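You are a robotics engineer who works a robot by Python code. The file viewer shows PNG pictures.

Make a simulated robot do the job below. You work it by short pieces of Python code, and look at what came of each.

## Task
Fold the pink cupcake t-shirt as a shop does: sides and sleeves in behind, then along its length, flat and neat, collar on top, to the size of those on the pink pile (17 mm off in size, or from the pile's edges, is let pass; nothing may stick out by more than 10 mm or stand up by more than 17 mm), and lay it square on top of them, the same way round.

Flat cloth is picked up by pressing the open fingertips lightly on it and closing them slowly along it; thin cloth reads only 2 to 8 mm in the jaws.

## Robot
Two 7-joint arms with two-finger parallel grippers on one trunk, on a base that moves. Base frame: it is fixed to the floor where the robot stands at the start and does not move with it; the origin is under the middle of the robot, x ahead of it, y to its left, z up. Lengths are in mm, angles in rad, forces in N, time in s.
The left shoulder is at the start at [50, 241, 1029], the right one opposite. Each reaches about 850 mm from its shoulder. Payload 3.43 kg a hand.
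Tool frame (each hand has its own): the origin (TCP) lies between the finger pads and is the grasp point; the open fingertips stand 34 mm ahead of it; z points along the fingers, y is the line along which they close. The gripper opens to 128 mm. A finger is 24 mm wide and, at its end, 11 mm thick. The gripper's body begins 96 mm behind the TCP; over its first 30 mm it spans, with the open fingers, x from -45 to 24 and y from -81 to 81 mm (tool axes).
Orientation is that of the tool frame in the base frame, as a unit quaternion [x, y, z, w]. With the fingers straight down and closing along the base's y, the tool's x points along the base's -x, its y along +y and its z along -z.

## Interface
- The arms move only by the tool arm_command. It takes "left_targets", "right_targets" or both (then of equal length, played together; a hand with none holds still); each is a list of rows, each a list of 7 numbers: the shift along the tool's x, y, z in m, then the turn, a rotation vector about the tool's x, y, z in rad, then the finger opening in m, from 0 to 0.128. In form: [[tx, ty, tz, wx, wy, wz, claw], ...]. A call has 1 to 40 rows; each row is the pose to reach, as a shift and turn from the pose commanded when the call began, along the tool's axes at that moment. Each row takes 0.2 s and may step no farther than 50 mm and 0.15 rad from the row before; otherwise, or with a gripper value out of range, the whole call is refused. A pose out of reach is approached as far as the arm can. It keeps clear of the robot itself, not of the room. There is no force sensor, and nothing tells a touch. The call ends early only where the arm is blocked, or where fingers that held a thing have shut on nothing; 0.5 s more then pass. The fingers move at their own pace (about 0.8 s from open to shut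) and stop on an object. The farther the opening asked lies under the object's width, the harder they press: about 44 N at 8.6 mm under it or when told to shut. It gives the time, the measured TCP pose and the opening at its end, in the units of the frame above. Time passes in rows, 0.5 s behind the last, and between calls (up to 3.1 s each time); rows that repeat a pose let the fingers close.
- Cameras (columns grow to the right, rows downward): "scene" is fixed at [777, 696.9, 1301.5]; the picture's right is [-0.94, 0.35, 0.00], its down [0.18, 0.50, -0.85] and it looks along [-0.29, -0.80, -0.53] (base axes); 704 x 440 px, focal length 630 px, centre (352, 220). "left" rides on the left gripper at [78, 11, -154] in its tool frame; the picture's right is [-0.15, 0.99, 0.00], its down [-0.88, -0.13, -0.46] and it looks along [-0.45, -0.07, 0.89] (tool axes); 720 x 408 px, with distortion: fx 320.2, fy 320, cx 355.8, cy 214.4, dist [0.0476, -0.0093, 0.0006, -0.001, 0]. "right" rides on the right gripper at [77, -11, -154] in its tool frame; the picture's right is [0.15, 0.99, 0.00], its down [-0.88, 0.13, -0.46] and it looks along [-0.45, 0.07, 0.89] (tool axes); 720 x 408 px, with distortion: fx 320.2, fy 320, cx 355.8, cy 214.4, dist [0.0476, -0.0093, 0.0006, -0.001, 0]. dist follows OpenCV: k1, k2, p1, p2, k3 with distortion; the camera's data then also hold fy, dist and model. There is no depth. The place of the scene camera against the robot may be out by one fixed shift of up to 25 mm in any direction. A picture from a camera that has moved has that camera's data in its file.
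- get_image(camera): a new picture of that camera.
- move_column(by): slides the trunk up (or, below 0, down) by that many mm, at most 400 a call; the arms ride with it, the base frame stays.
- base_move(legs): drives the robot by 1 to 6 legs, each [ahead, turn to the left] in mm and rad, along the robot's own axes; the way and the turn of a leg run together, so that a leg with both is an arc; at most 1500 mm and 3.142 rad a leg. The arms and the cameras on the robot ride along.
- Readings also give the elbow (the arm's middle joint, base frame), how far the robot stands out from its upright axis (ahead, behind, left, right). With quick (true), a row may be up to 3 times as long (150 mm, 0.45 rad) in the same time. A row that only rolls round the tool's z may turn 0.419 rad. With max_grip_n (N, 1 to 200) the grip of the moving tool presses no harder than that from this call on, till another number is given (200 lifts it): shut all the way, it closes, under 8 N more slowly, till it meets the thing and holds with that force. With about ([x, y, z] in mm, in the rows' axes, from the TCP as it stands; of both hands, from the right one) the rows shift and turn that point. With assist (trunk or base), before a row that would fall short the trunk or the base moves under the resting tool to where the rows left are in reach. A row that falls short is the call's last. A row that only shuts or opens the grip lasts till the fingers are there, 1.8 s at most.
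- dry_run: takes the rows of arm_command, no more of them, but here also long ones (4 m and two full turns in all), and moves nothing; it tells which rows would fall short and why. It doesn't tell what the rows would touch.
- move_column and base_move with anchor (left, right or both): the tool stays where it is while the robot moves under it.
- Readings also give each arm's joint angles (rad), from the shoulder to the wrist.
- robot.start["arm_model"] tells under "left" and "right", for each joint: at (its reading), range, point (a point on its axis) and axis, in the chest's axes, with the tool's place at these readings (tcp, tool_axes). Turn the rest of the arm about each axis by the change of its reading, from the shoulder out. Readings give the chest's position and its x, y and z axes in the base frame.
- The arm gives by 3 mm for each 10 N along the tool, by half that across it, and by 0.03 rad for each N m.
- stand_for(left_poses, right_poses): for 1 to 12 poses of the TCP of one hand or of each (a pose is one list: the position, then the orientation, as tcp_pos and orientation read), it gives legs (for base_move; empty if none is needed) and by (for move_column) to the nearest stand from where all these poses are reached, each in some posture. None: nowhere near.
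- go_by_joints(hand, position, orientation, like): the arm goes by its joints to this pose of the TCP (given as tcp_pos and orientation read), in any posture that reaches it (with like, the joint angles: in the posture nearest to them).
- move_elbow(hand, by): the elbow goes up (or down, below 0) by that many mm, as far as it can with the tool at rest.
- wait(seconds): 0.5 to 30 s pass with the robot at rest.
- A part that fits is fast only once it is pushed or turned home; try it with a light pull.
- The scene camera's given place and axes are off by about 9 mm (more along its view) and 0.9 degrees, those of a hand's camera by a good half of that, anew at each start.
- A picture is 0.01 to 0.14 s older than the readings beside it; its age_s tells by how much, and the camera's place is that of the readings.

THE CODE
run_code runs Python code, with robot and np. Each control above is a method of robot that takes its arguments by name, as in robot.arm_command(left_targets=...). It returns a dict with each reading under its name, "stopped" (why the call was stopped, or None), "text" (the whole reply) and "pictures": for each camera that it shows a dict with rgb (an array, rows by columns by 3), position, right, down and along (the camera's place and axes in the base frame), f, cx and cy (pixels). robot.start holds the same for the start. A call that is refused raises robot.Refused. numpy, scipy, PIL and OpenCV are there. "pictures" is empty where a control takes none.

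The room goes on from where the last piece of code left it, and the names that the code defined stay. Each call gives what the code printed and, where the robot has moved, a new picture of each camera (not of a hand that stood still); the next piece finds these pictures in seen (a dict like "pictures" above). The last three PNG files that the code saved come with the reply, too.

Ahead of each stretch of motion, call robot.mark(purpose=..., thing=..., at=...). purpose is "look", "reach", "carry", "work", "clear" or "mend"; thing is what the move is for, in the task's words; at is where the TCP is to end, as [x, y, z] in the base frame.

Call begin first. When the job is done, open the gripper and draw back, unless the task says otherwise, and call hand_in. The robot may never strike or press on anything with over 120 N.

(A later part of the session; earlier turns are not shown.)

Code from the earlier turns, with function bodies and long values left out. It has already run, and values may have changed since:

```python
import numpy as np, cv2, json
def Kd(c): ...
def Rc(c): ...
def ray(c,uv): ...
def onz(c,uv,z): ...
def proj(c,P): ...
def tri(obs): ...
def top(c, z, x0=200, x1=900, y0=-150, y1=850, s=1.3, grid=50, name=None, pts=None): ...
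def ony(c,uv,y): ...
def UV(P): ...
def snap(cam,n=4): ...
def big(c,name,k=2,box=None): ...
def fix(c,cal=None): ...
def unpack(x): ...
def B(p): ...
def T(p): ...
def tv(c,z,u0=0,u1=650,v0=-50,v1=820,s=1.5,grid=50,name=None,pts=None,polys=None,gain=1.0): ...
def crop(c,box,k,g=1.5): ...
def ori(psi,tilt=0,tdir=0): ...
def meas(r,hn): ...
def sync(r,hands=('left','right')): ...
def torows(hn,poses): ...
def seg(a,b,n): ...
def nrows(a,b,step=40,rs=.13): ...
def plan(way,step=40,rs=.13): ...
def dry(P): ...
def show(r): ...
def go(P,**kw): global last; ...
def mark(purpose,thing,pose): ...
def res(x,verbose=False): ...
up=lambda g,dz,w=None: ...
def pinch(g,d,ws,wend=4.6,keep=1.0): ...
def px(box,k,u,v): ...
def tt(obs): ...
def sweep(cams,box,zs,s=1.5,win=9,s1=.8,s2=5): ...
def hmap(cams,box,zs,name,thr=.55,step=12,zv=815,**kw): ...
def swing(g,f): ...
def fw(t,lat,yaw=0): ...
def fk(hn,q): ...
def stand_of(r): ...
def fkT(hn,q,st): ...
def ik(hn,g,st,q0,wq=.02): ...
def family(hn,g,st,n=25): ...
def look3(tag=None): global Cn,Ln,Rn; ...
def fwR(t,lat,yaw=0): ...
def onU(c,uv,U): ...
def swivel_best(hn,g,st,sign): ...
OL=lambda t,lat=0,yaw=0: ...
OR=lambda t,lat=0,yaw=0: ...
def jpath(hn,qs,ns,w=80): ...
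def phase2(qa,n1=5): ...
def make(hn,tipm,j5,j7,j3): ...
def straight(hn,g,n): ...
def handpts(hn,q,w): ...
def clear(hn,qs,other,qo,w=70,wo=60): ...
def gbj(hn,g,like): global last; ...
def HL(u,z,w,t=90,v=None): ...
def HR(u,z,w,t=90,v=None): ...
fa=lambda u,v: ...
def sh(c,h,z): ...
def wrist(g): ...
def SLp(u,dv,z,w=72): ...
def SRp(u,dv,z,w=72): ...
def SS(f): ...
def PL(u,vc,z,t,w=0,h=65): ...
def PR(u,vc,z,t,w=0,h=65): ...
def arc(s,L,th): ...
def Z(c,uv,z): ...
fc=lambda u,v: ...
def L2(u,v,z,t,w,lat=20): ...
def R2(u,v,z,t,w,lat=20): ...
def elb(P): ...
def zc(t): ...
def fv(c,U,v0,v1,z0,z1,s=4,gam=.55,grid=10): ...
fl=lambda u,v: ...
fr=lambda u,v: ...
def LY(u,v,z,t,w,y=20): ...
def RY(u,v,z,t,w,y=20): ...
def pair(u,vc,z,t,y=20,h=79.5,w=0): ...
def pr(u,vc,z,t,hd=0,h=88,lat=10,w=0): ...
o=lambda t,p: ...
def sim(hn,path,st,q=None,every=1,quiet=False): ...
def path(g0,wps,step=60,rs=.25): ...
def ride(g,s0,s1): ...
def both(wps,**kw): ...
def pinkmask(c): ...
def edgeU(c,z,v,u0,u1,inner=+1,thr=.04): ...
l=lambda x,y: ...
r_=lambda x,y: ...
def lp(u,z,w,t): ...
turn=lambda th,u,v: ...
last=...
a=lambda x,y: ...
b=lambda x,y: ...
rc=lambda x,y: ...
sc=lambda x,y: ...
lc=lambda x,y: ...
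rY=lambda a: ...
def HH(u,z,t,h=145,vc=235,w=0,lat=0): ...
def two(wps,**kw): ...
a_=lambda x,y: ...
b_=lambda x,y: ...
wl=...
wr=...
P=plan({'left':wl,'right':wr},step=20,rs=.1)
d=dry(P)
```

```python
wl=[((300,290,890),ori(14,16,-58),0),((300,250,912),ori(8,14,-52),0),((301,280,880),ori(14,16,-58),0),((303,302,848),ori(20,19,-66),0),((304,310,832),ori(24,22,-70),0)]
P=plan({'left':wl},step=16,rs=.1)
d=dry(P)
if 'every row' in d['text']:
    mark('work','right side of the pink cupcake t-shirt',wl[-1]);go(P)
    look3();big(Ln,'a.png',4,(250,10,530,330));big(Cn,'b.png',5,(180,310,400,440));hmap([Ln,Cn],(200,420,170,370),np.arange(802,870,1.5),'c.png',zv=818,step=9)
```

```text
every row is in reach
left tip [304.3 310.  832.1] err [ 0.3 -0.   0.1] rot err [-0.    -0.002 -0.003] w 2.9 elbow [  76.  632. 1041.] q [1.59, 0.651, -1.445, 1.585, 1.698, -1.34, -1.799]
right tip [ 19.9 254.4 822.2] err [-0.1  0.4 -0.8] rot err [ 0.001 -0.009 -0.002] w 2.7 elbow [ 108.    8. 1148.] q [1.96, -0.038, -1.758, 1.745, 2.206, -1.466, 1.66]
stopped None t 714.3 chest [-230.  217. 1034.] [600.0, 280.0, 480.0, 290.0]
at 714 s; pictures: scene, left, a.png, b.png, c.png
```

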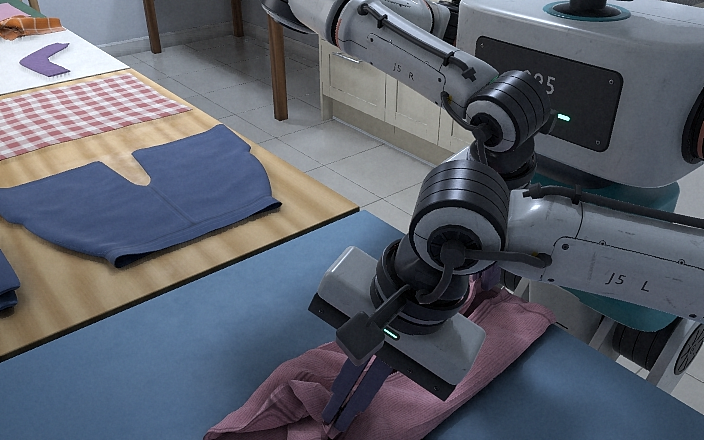

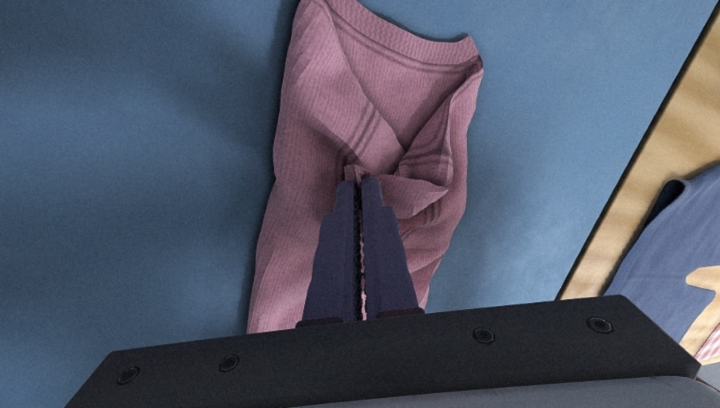

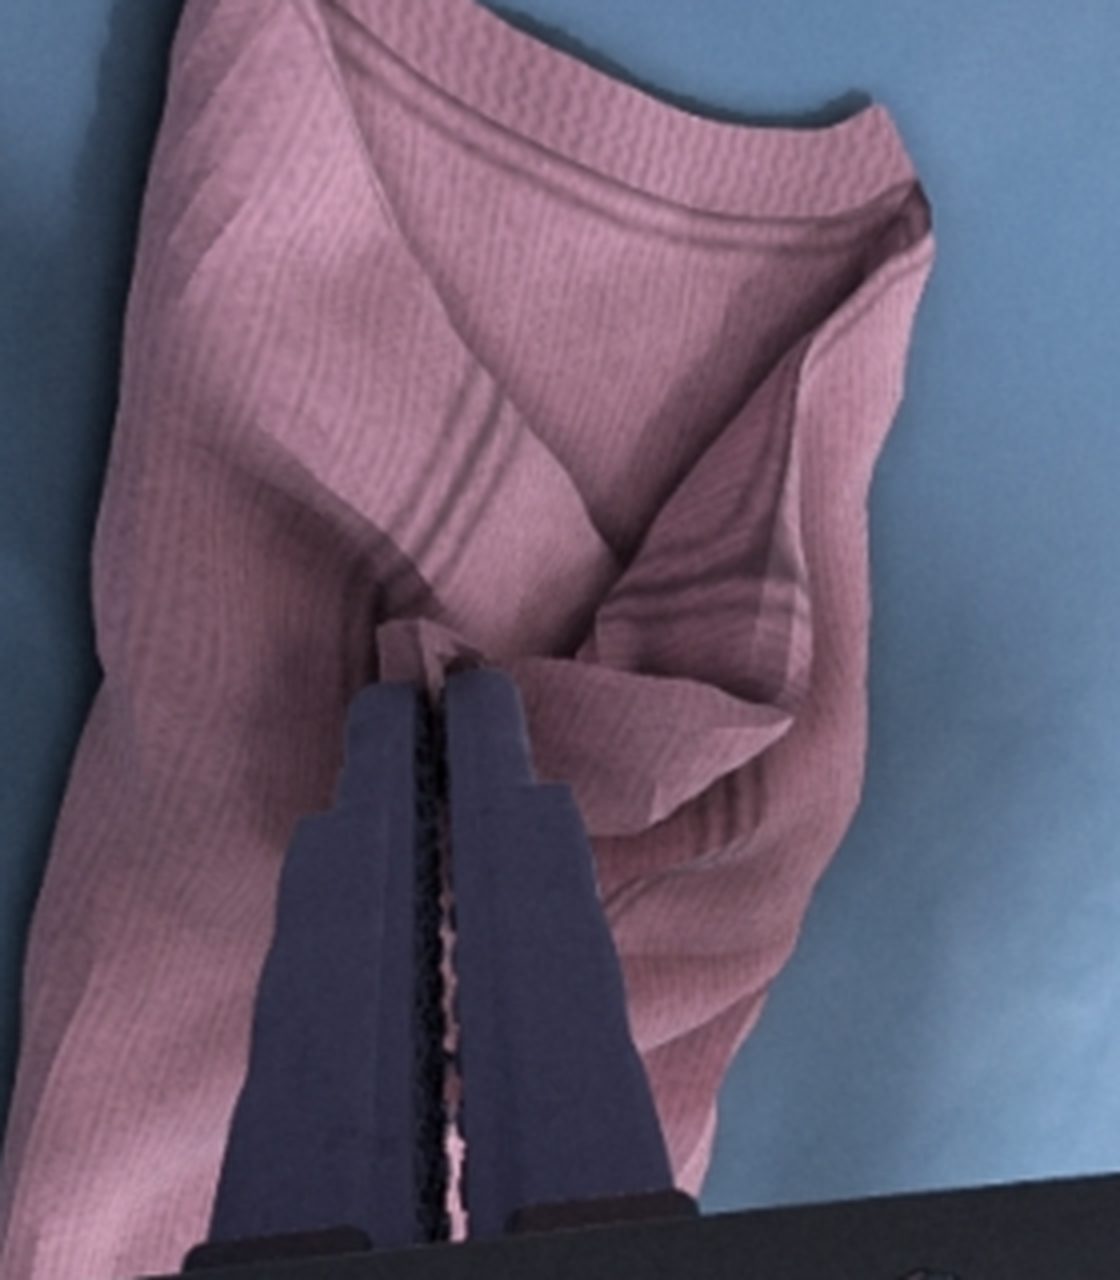

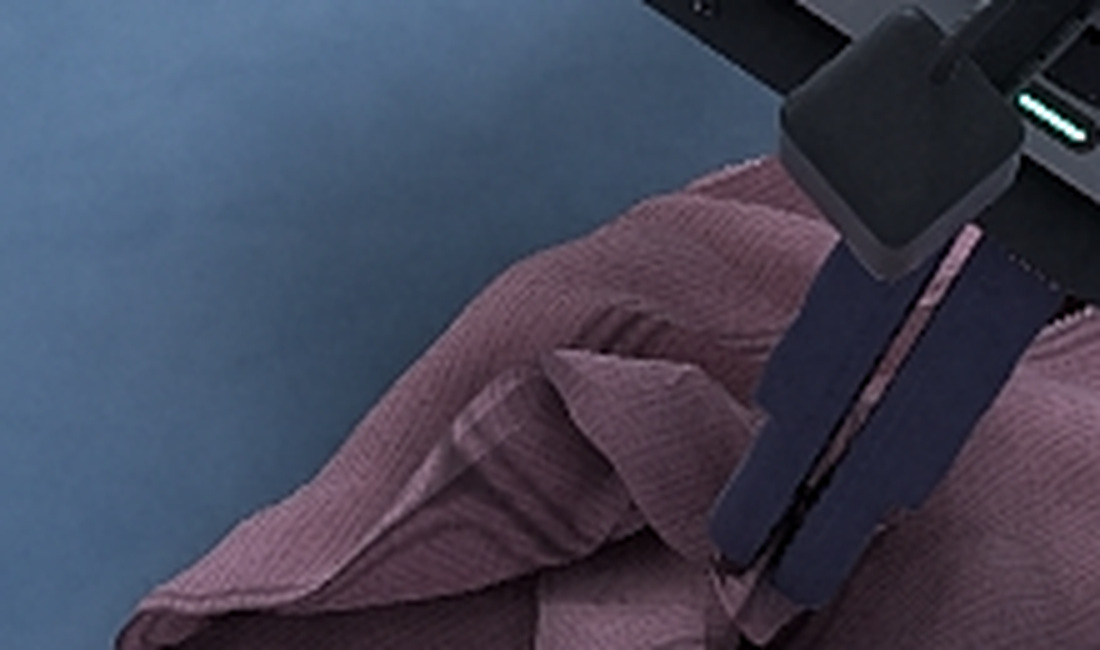

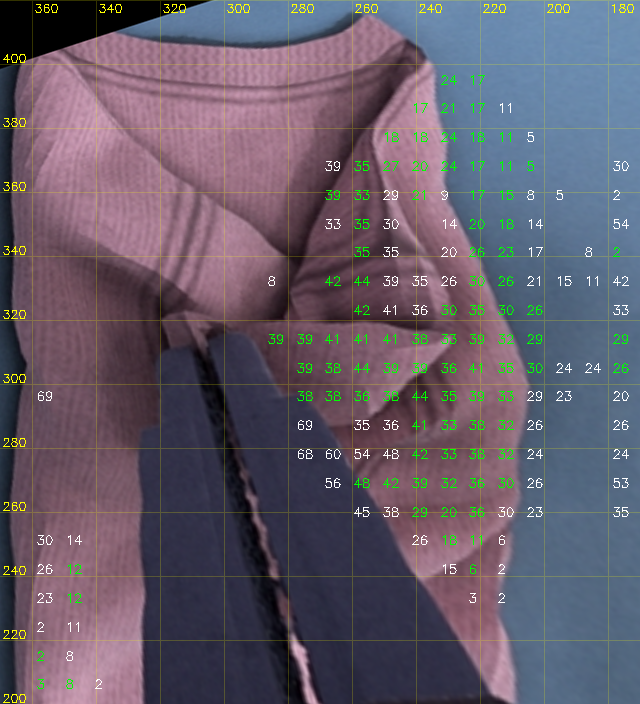

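```python
oA=ori(24,22,-70)
wl=[((301,332,834),oA,0),((297,342,834),oA,24),((294,350,838),oA,28),((300,345,880),ori(18,16,-60),30),((335,262,900),ori(0,8,0),30)]
P=plan({'left':wl},step=[12,8,8,25,30],rs=.12)
d=dry(P)
if 'every row' in d['text']:
    mark('mend','right shoulder of the pink cupcake t-shirt',wl[-1]);go(P)
    look3();big(Ln,'a.png',3,(180,0,560,330));big(Cn,'b.png',4,(180,270,480,440));hmap([Ln,Cn],(200,420,170,390),np.arange(802,870,1.5),'c.png',zv=822,step=9)
```

```text
every row is in reach
left tip [334.6 262.  899.6] err [-0.4  0.  -0.4] rot err [0.007 0.004 0.003] w 30.9 elbow [ 117.  493. 1107.] q [1.813, 0.171, -1.513, 1.133, 1.63, -1.689, -2.178]
right tip [ 19.8 254.5 822.2] err [-0.2  0.5 -0.8] rot err [ 0.001 -0.009 -0.002] w 2.7 elbow [ 108.    8. 1147.] q [1.963, -0.038, -1.756, 1.745, 2.208, -1.468, 1.66]
stopped None t 717.2 chest [-230.  217. 1032.] [640.0, 280.0, 340.0, 290.0]
at 719 s; pictures: scene, left, a.png, b.png, c.png
```

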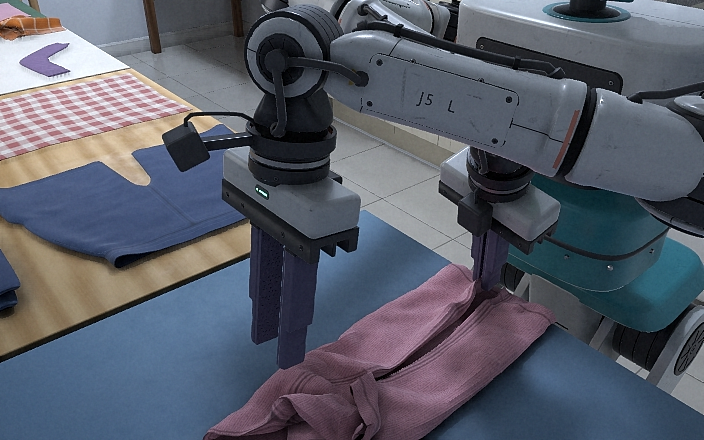

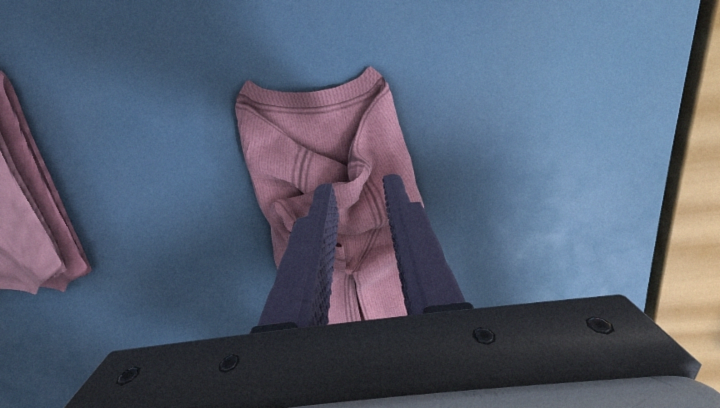

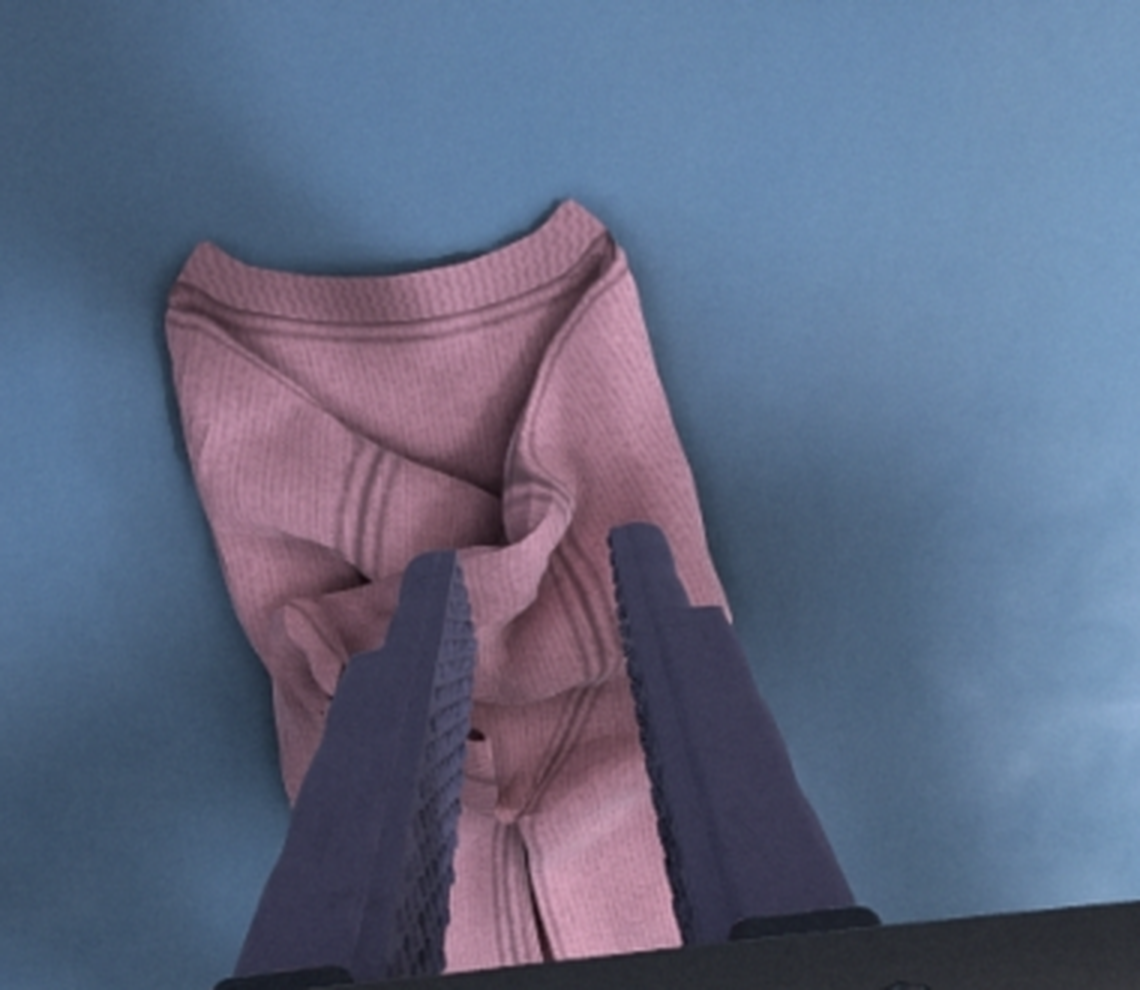

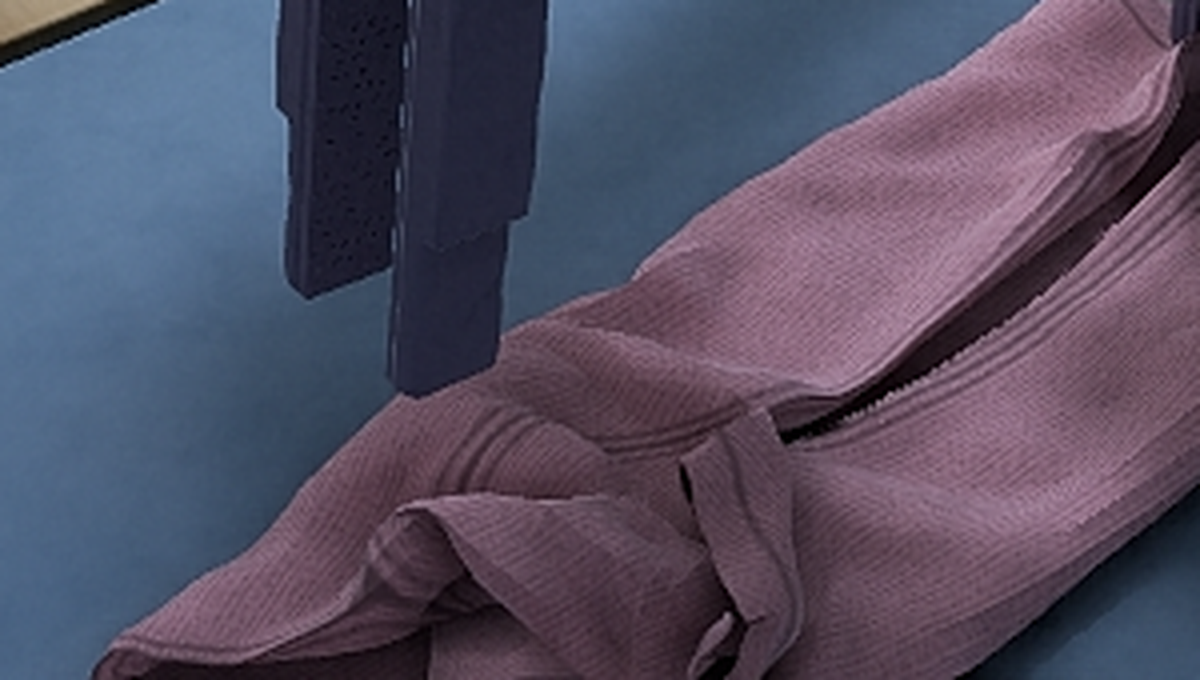

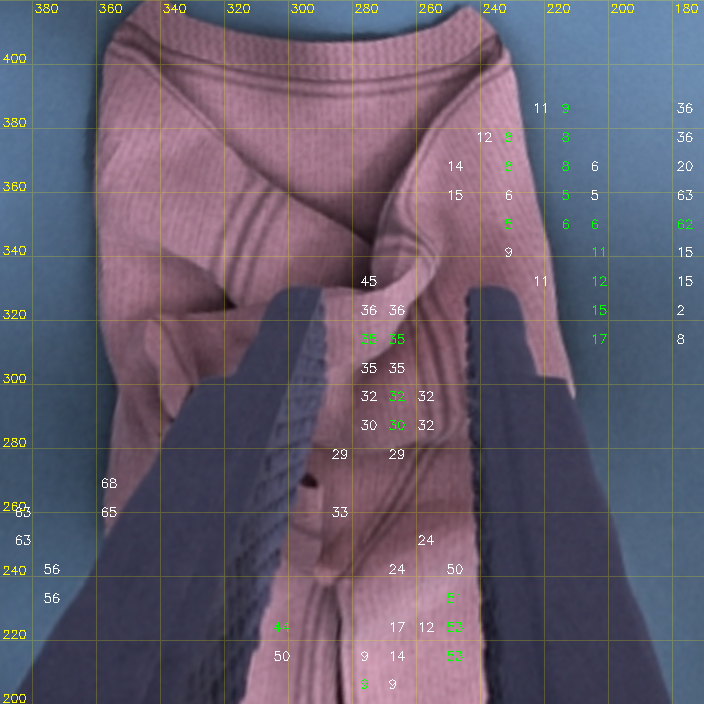

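```python
lc=lambda x,y:(180+x/3,y/3); sc=lambda x,y:(180+x/4,270+y/4)
print('junction',tt([(Ln,lc(560,500)),(Cn,sc(378,548))]))
print('peak',tt([(Ln,lc(570,515)),(Cn,sc(410,507))]))
print('seam mid',tt([(Ln,lc(527,455)),(Cn,sc(320,612))]))
print('neck',tt([(Ln,lc(620,255)),(Cn,sc(105,655))]))
print('armhole bend',tt([(Ln,lc(598,672)),(Cn,sc(505,412))]))
print('cuff low',tt([(Ln,lc(478,735)),(Cn,sc(685,465))]))
print('armpit',tt([(Ln,lc(522,815)),(Cn,sc(752,400))]))
```

```text
junction (array([339.8, 256.6, 822.5]), [[-0.1, 0.3], [-0.3, 0.1]])
peak (array([333. , 255.4, 828.7]), [[-0.8, 4.4], [-3.6, 1.6]])
seam mid (array([357. , 263.2, 820.7]), [[0.6, -3.7], [3.2, -1.4]])
neck (array([402.4, 231.2, 809.7]), [[-0.3, 0.9], [-0.7, 0.1]])
armhole bend (array([293.8, 251.7, 836.6]), [[0.2, -3.2], [2.3, -1.7]])
cuff low (array([272.4, 291.3, 831.6]), [[-0.1, 1.2], [-0.9, 0.7]])
armpit (array([241.7, 282.3, 827.6]), [[-0.0, 0.4], [-0.3, 0.2]])
at 719 s; pictures: none, as the robot has not moved
```

```python
oA=ori(-8,8,0)
g=((353,259,813.3),oA,28)
P=plan({'left':[((350,260,838),oA,28),g]},step=[32,13])
P['left']+=pinch(g,(0.14,1,0),[23,17,10,0,0],keep=0.4)
P2=path(P['left'][-1],[((360,256,828),ori(-14,10,0),0),((378,240,830),ori(-24,14,0),0),((390,233,822),ori(-28,16,0),0)],9,.1)
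d=dry({'left':P['left']+P2})
if 'every row' in d['text']:
    mark('mend','right shoulder of the pink cupcake t-shirt',g);go(P)
    if last['left_width']>1.5: go({'left':P2})
    look3();tv(Ln,812,170,450,150,420,s=3.5,grid=20,name='a.png');big(Cn,'b.png',4,(150,270,480,440));big(Ln,'c.png',2)
```

```text
every row is in reach
left tip [353.8 263.9 813.1] err [ 0.2  0.2 -0.2] rot err [ 0.002 -0.003  0.   ] w 2.7 elbow [ 126.  495. 1064.] q [1.669, 0.18, -1.578, 1.134, 1.538, -1.539, -2.332]
right tip [ 20.  254.5 822.4] err [-0.   0.5 -0.6] rot err [ 0.001 -0.009 -0.002] w 2.7 elbow [ 108.    8. 1148.] q [1.96, -0.038, -1.758, 1.745, 2.206, -1.466, 1.658]
stopped None t 720.6 chest [-230.  217. 1034.] [650.0, 280.0, 340.0, 290.0]
left tip [389.9 233.  822. ] err [-0.1  0.  -0. ] rot err [ 0.001  0.003 -0.001] w 2.7 elbow [ 127.  466. 1071.] q [1.695, 0.086, -1.621, 1.047, 1.471, -1.438, -2.665]
right tip [ 20.  254.4 822.4] err [-0.   0.4 -0.6] rot err [-0.001 -0.008  0.   ] w 2.7 elbow [ 108.    8. 1148.] q [1.96, -0.038, -1.758, 1.745, 2.206, -1.466, 1.658]
stopped None t 722.6 chest [-230.  217. 1034.] [650.0, 280.0, 310.0, 290.0]
at 723 s; pictures: scene, left, a.png, b.png, c.png
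```

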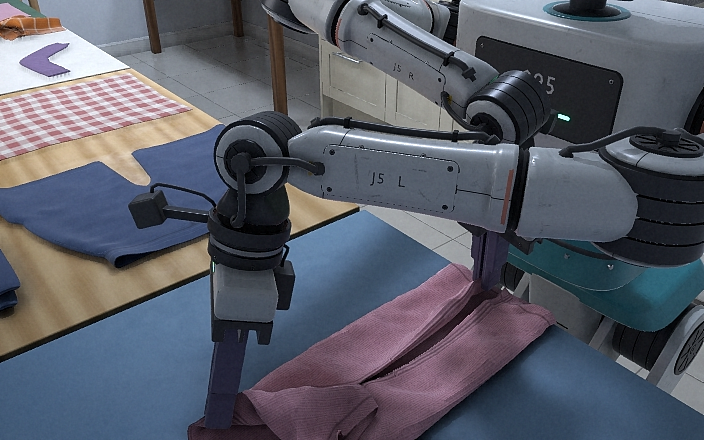

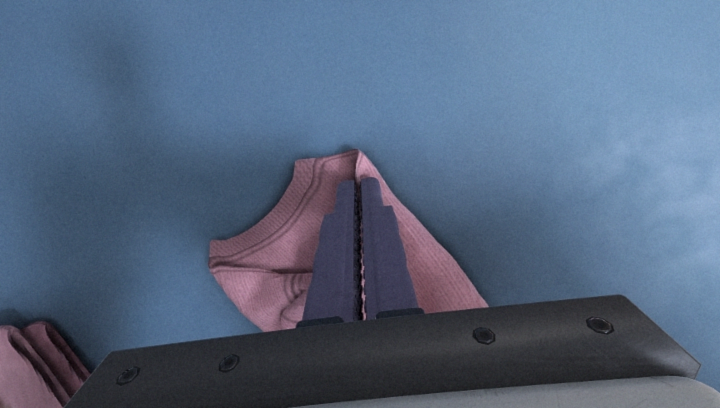

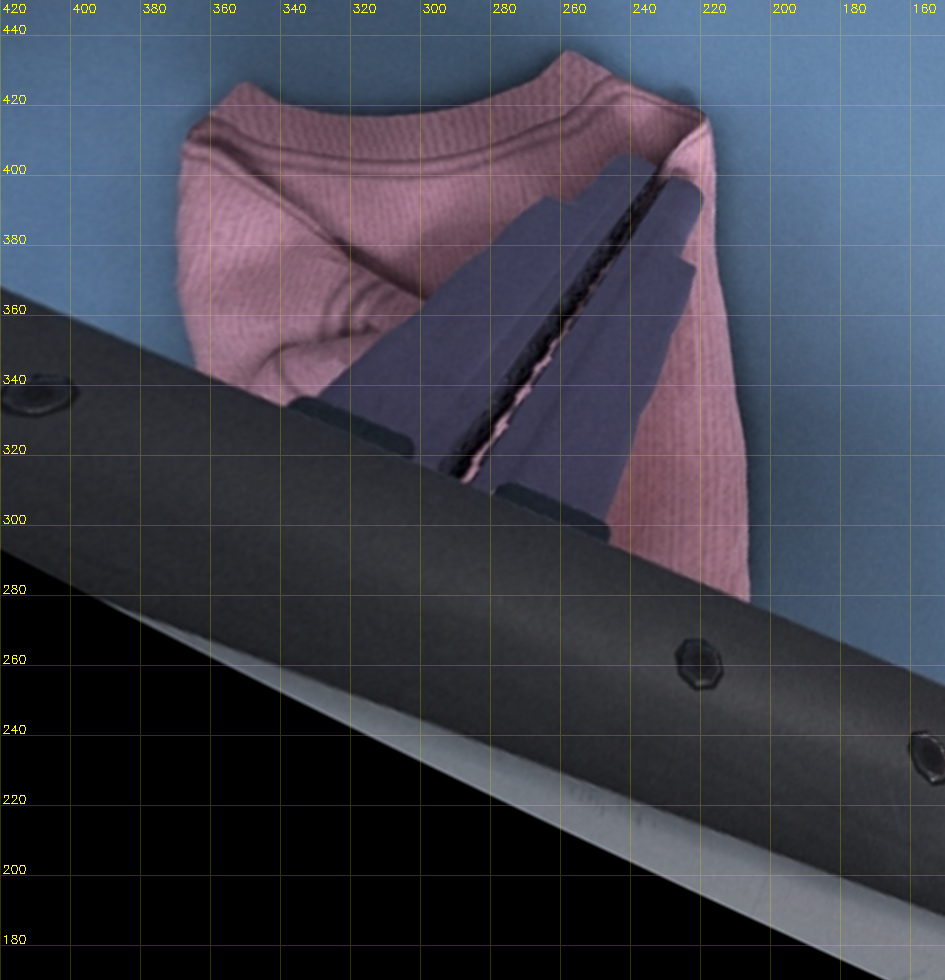

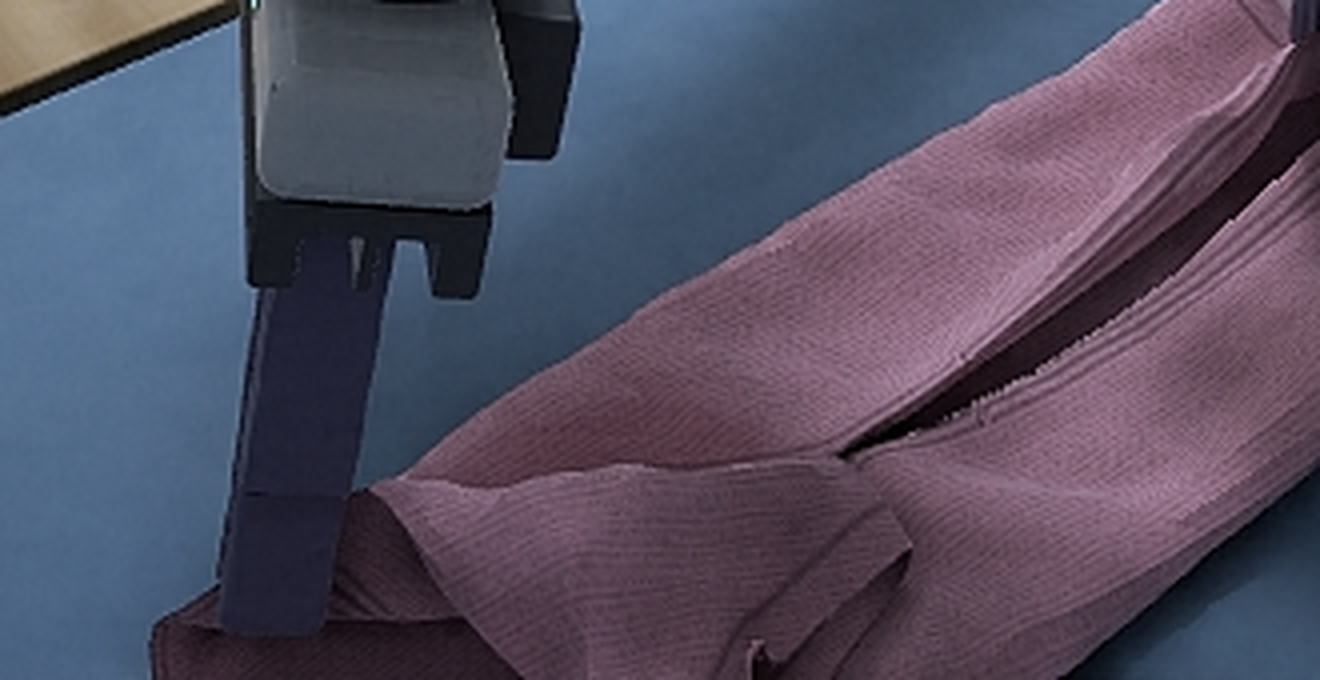

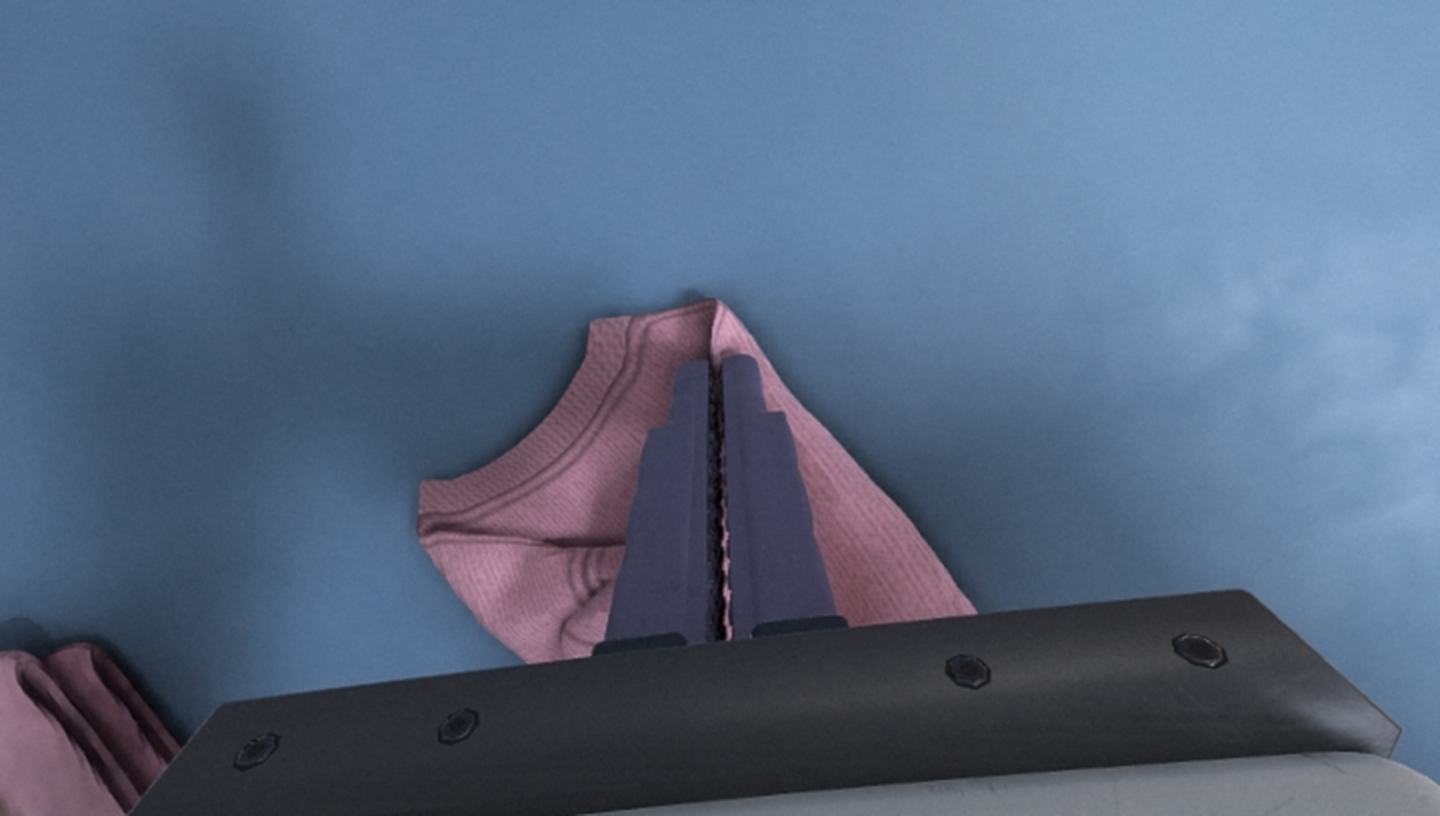

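```python
oA=ori(-28,14,-20)
wl=[((391,233,814),oA,0),((396,242,814),oA,22),((401,252,815),oA,26),((398,262,850),ori(-18,12,-10),28),((372,305,890),ori(25,10,0),28)]
P=plan({'left':wl},step=[10,8,8,25,30],rs=.14)
d=dry(P)
if 'every row' in d['text']:
    mark('mend','left shoulder of the pink cupcake t-shirt',wl[-1]);go(P)
    look3();tv(Ln,812,170,450,150,420,s=3.5,grid=20,name='a.png');big(Cn,'b.png',2);big(Ln,'c.png',3,(180,30,560,360))
```

```text
every row is in reach
left tip [372.1 305.2 890. ] err [ 0.1  0.2 -0. ] rot err [-0.002  0.004  0.003] w 27.4 elbow [ 117.  514. 1099.] q [1.782, 0.241, -1.52, 1.079, 1.58, -1.639, -1.868]
right tip [ 20.1 254.4 822.4] err [ 0.1  0.4 -0.6] rot err [-0.001 -0.008 -0.002] w 2.7 elbow [ 108.    8. 1148.] q [1.96, -0.038, -1.758, 1.745, 2.206, -1.466, 1.658]
stopped None t 725.8 chest [-230.  217. 1034.] [660.0, 280.0, 360.0, 290.0]
at 726 s; pictures: scene, left, a.png, b.png, c.png
```

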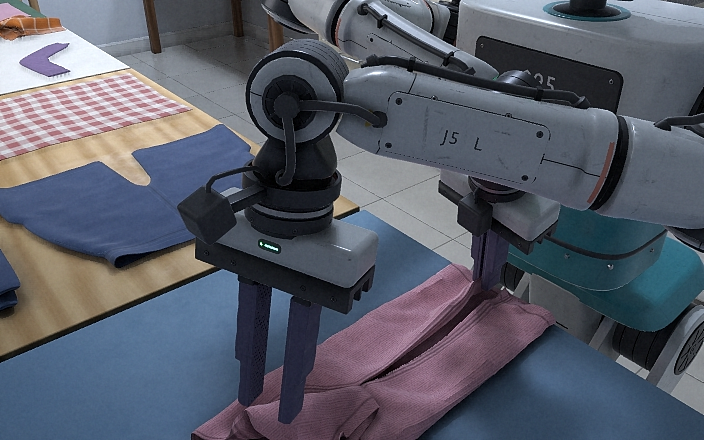

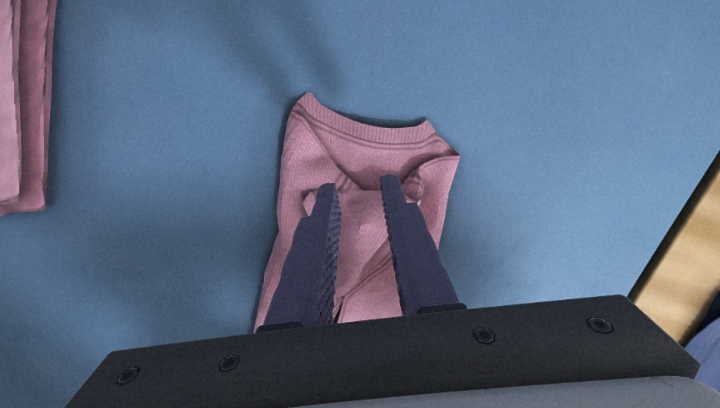

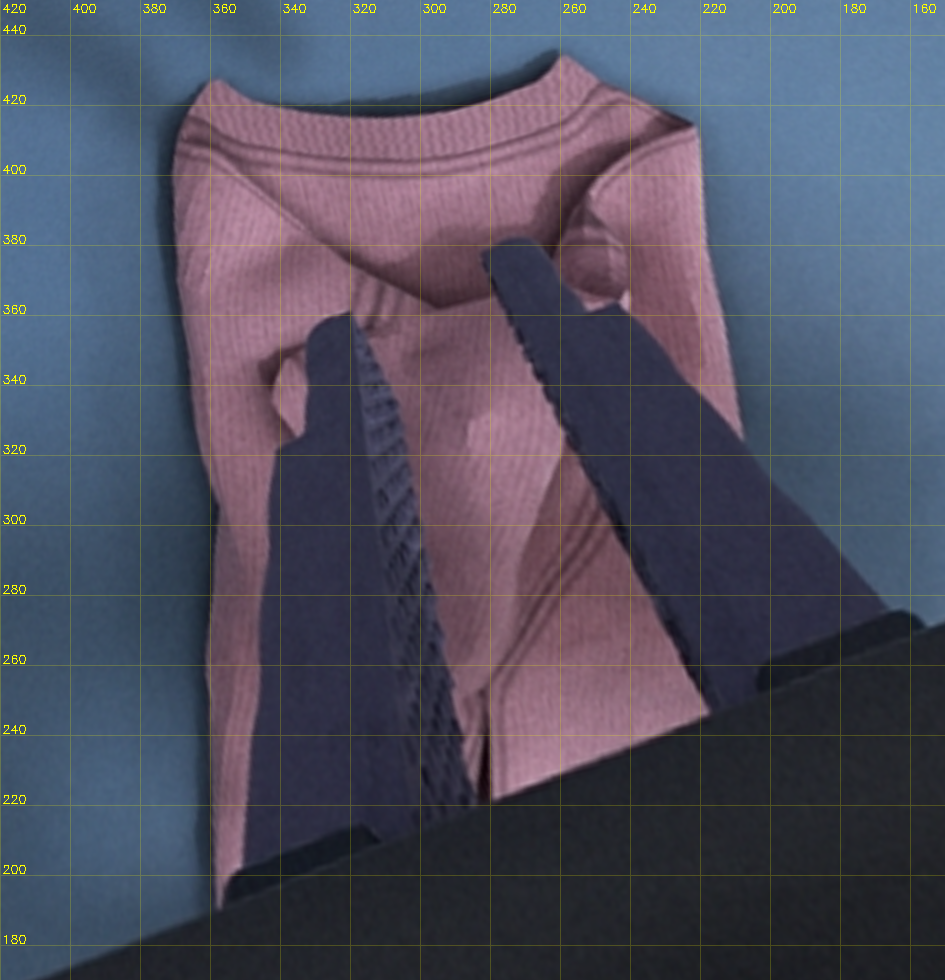

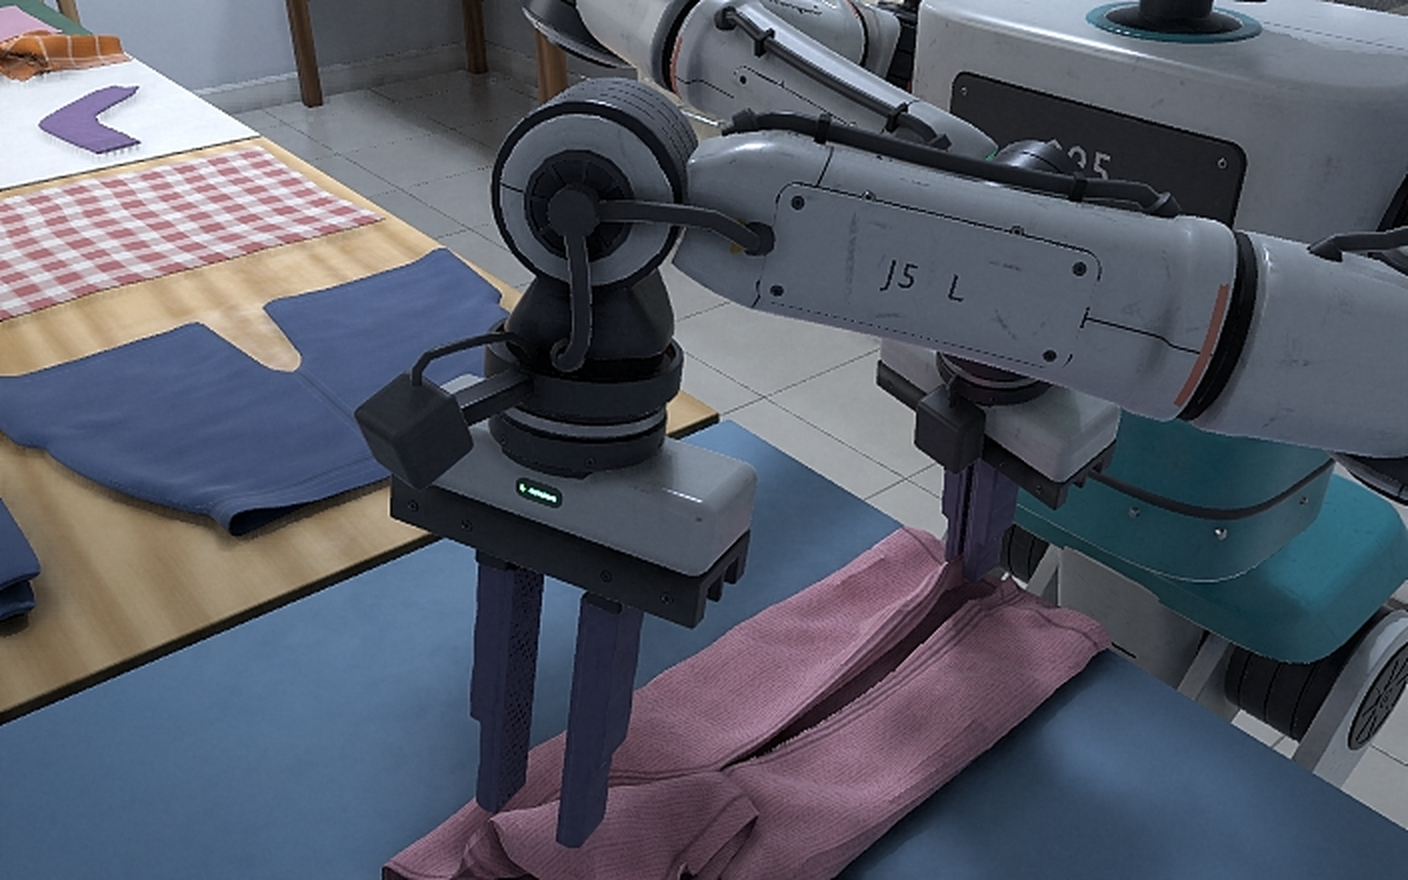

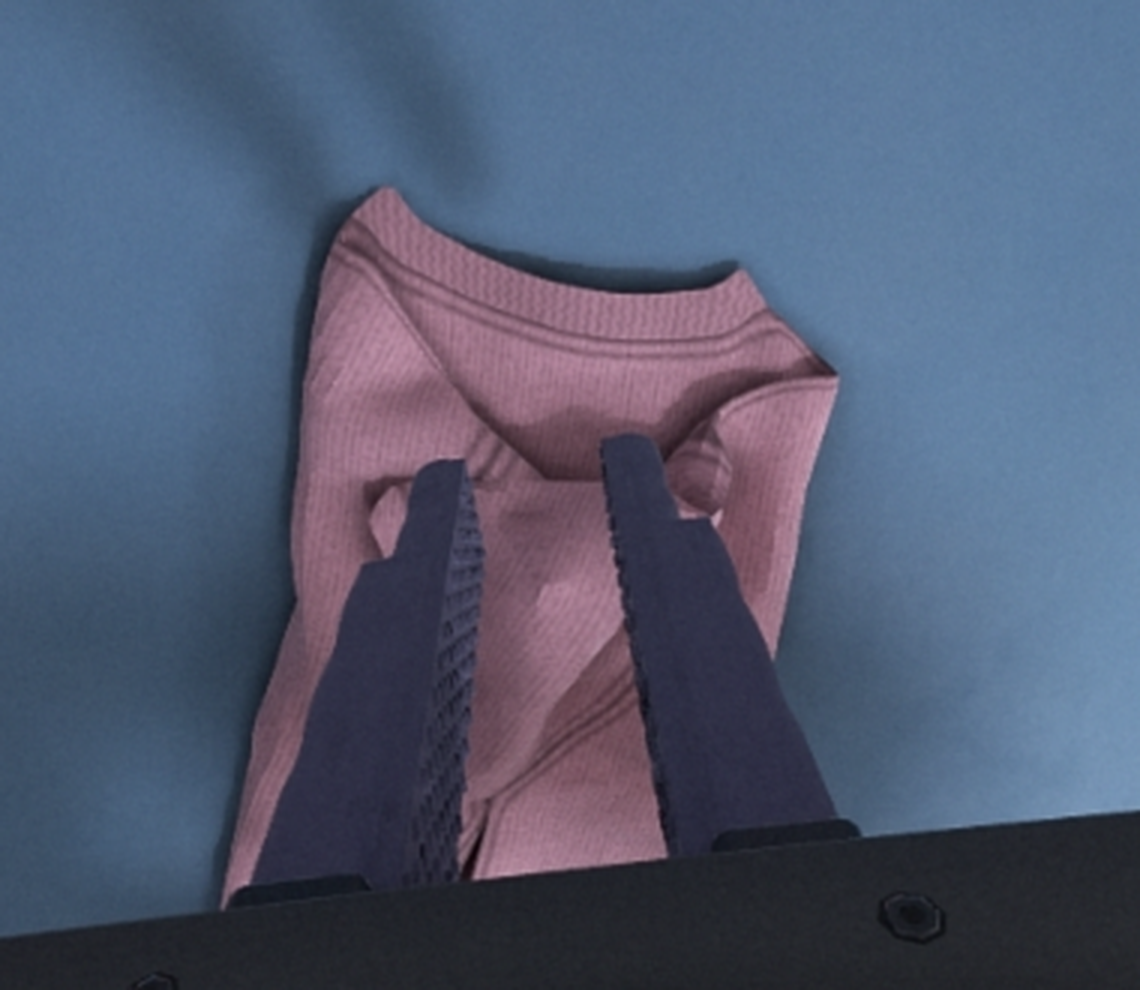

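```python
oA=ori(53,3,143)
e=np.array([382,330,0.]);n_=np.array([.8,-.6,0])
g=(e-7*n_+[0,0,804.6],oA,24)
P=plan({'left':[(g[0]+[0,0,26],oA,24),g]},step=[32,13])
P['left']+=[up(w_,dz) for w_,dz in zip(pinch(g,n_,[20,15,10,0,0],keep=0.9),[0,.2,.5,1,1])]
P2=path(P['left'][-1],[((386,332,822),ori(53,5,0),0),((391,345,832),ori(55,8,0),0)],9,.1)
d=dry({'left':P['left']+P2})
if 'every row' in d['text']:
    mark('mend','left shoulder of the pink cupcake t-shirt',g);go(P)
    if last['left_width']>1.5: go({'left':P2})
    look3();tv(Ln,812,170,470,150,450,s=3.2,grid=20,name='a.png');big(Cn,'b.png',2);big(Ln,'c.png',2)
```

```text
every row is in reach
left tip [382.8 329.2 805.8] err [-0.5  0.2  0.2] rot err [ 0.003  0.002 -0.   ] w 2.4 elbow [ 128.  458. 1056.] q [1.644, 0.059, -1.574, 0.609, 1.604, -1.686, -1.67]
right tip [ 20.  254.4 822.4] err [-0.   0.4 -0.6] rot err [-0.001 -0.008 -0.002] w 2.7 elbow [ 108.    8. 1148.] q [1.96, -0.038, -1.758, 1.745, 2.206, -1.466, 1.658]
stopped None t 728.7 chest [-230.  217. 1034.] [700.0, 280.0, 300.0, 290.0]
left tip [390.7 345.1 831.8] err [-0.3  0.1 -0.2] rot err [ 0.001 -0.001  0.003] w 2.4 elbow [ 118.  531. 1073.] q [1.705, 0.295, -1.59, 1.033, 1.576, -1.55, -1.447]
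right tip [ 20.2 254.4 822.5] err [ 0.2  0.4 -0.5] rot err [-0.001 -0.008 -0.002] w 2.7 elbow [ 108.    8. 1147.] q [1.962, -0.037, -1.756, 1.745, 2.208, -1.468, 1.658]
stopped None t 730.0 chest [-230.  217. 1032.] [670.0, 280.0, 380.0, 290.0]
at 730 s; pictures: scene, left, a.png, b.png, c.png
```

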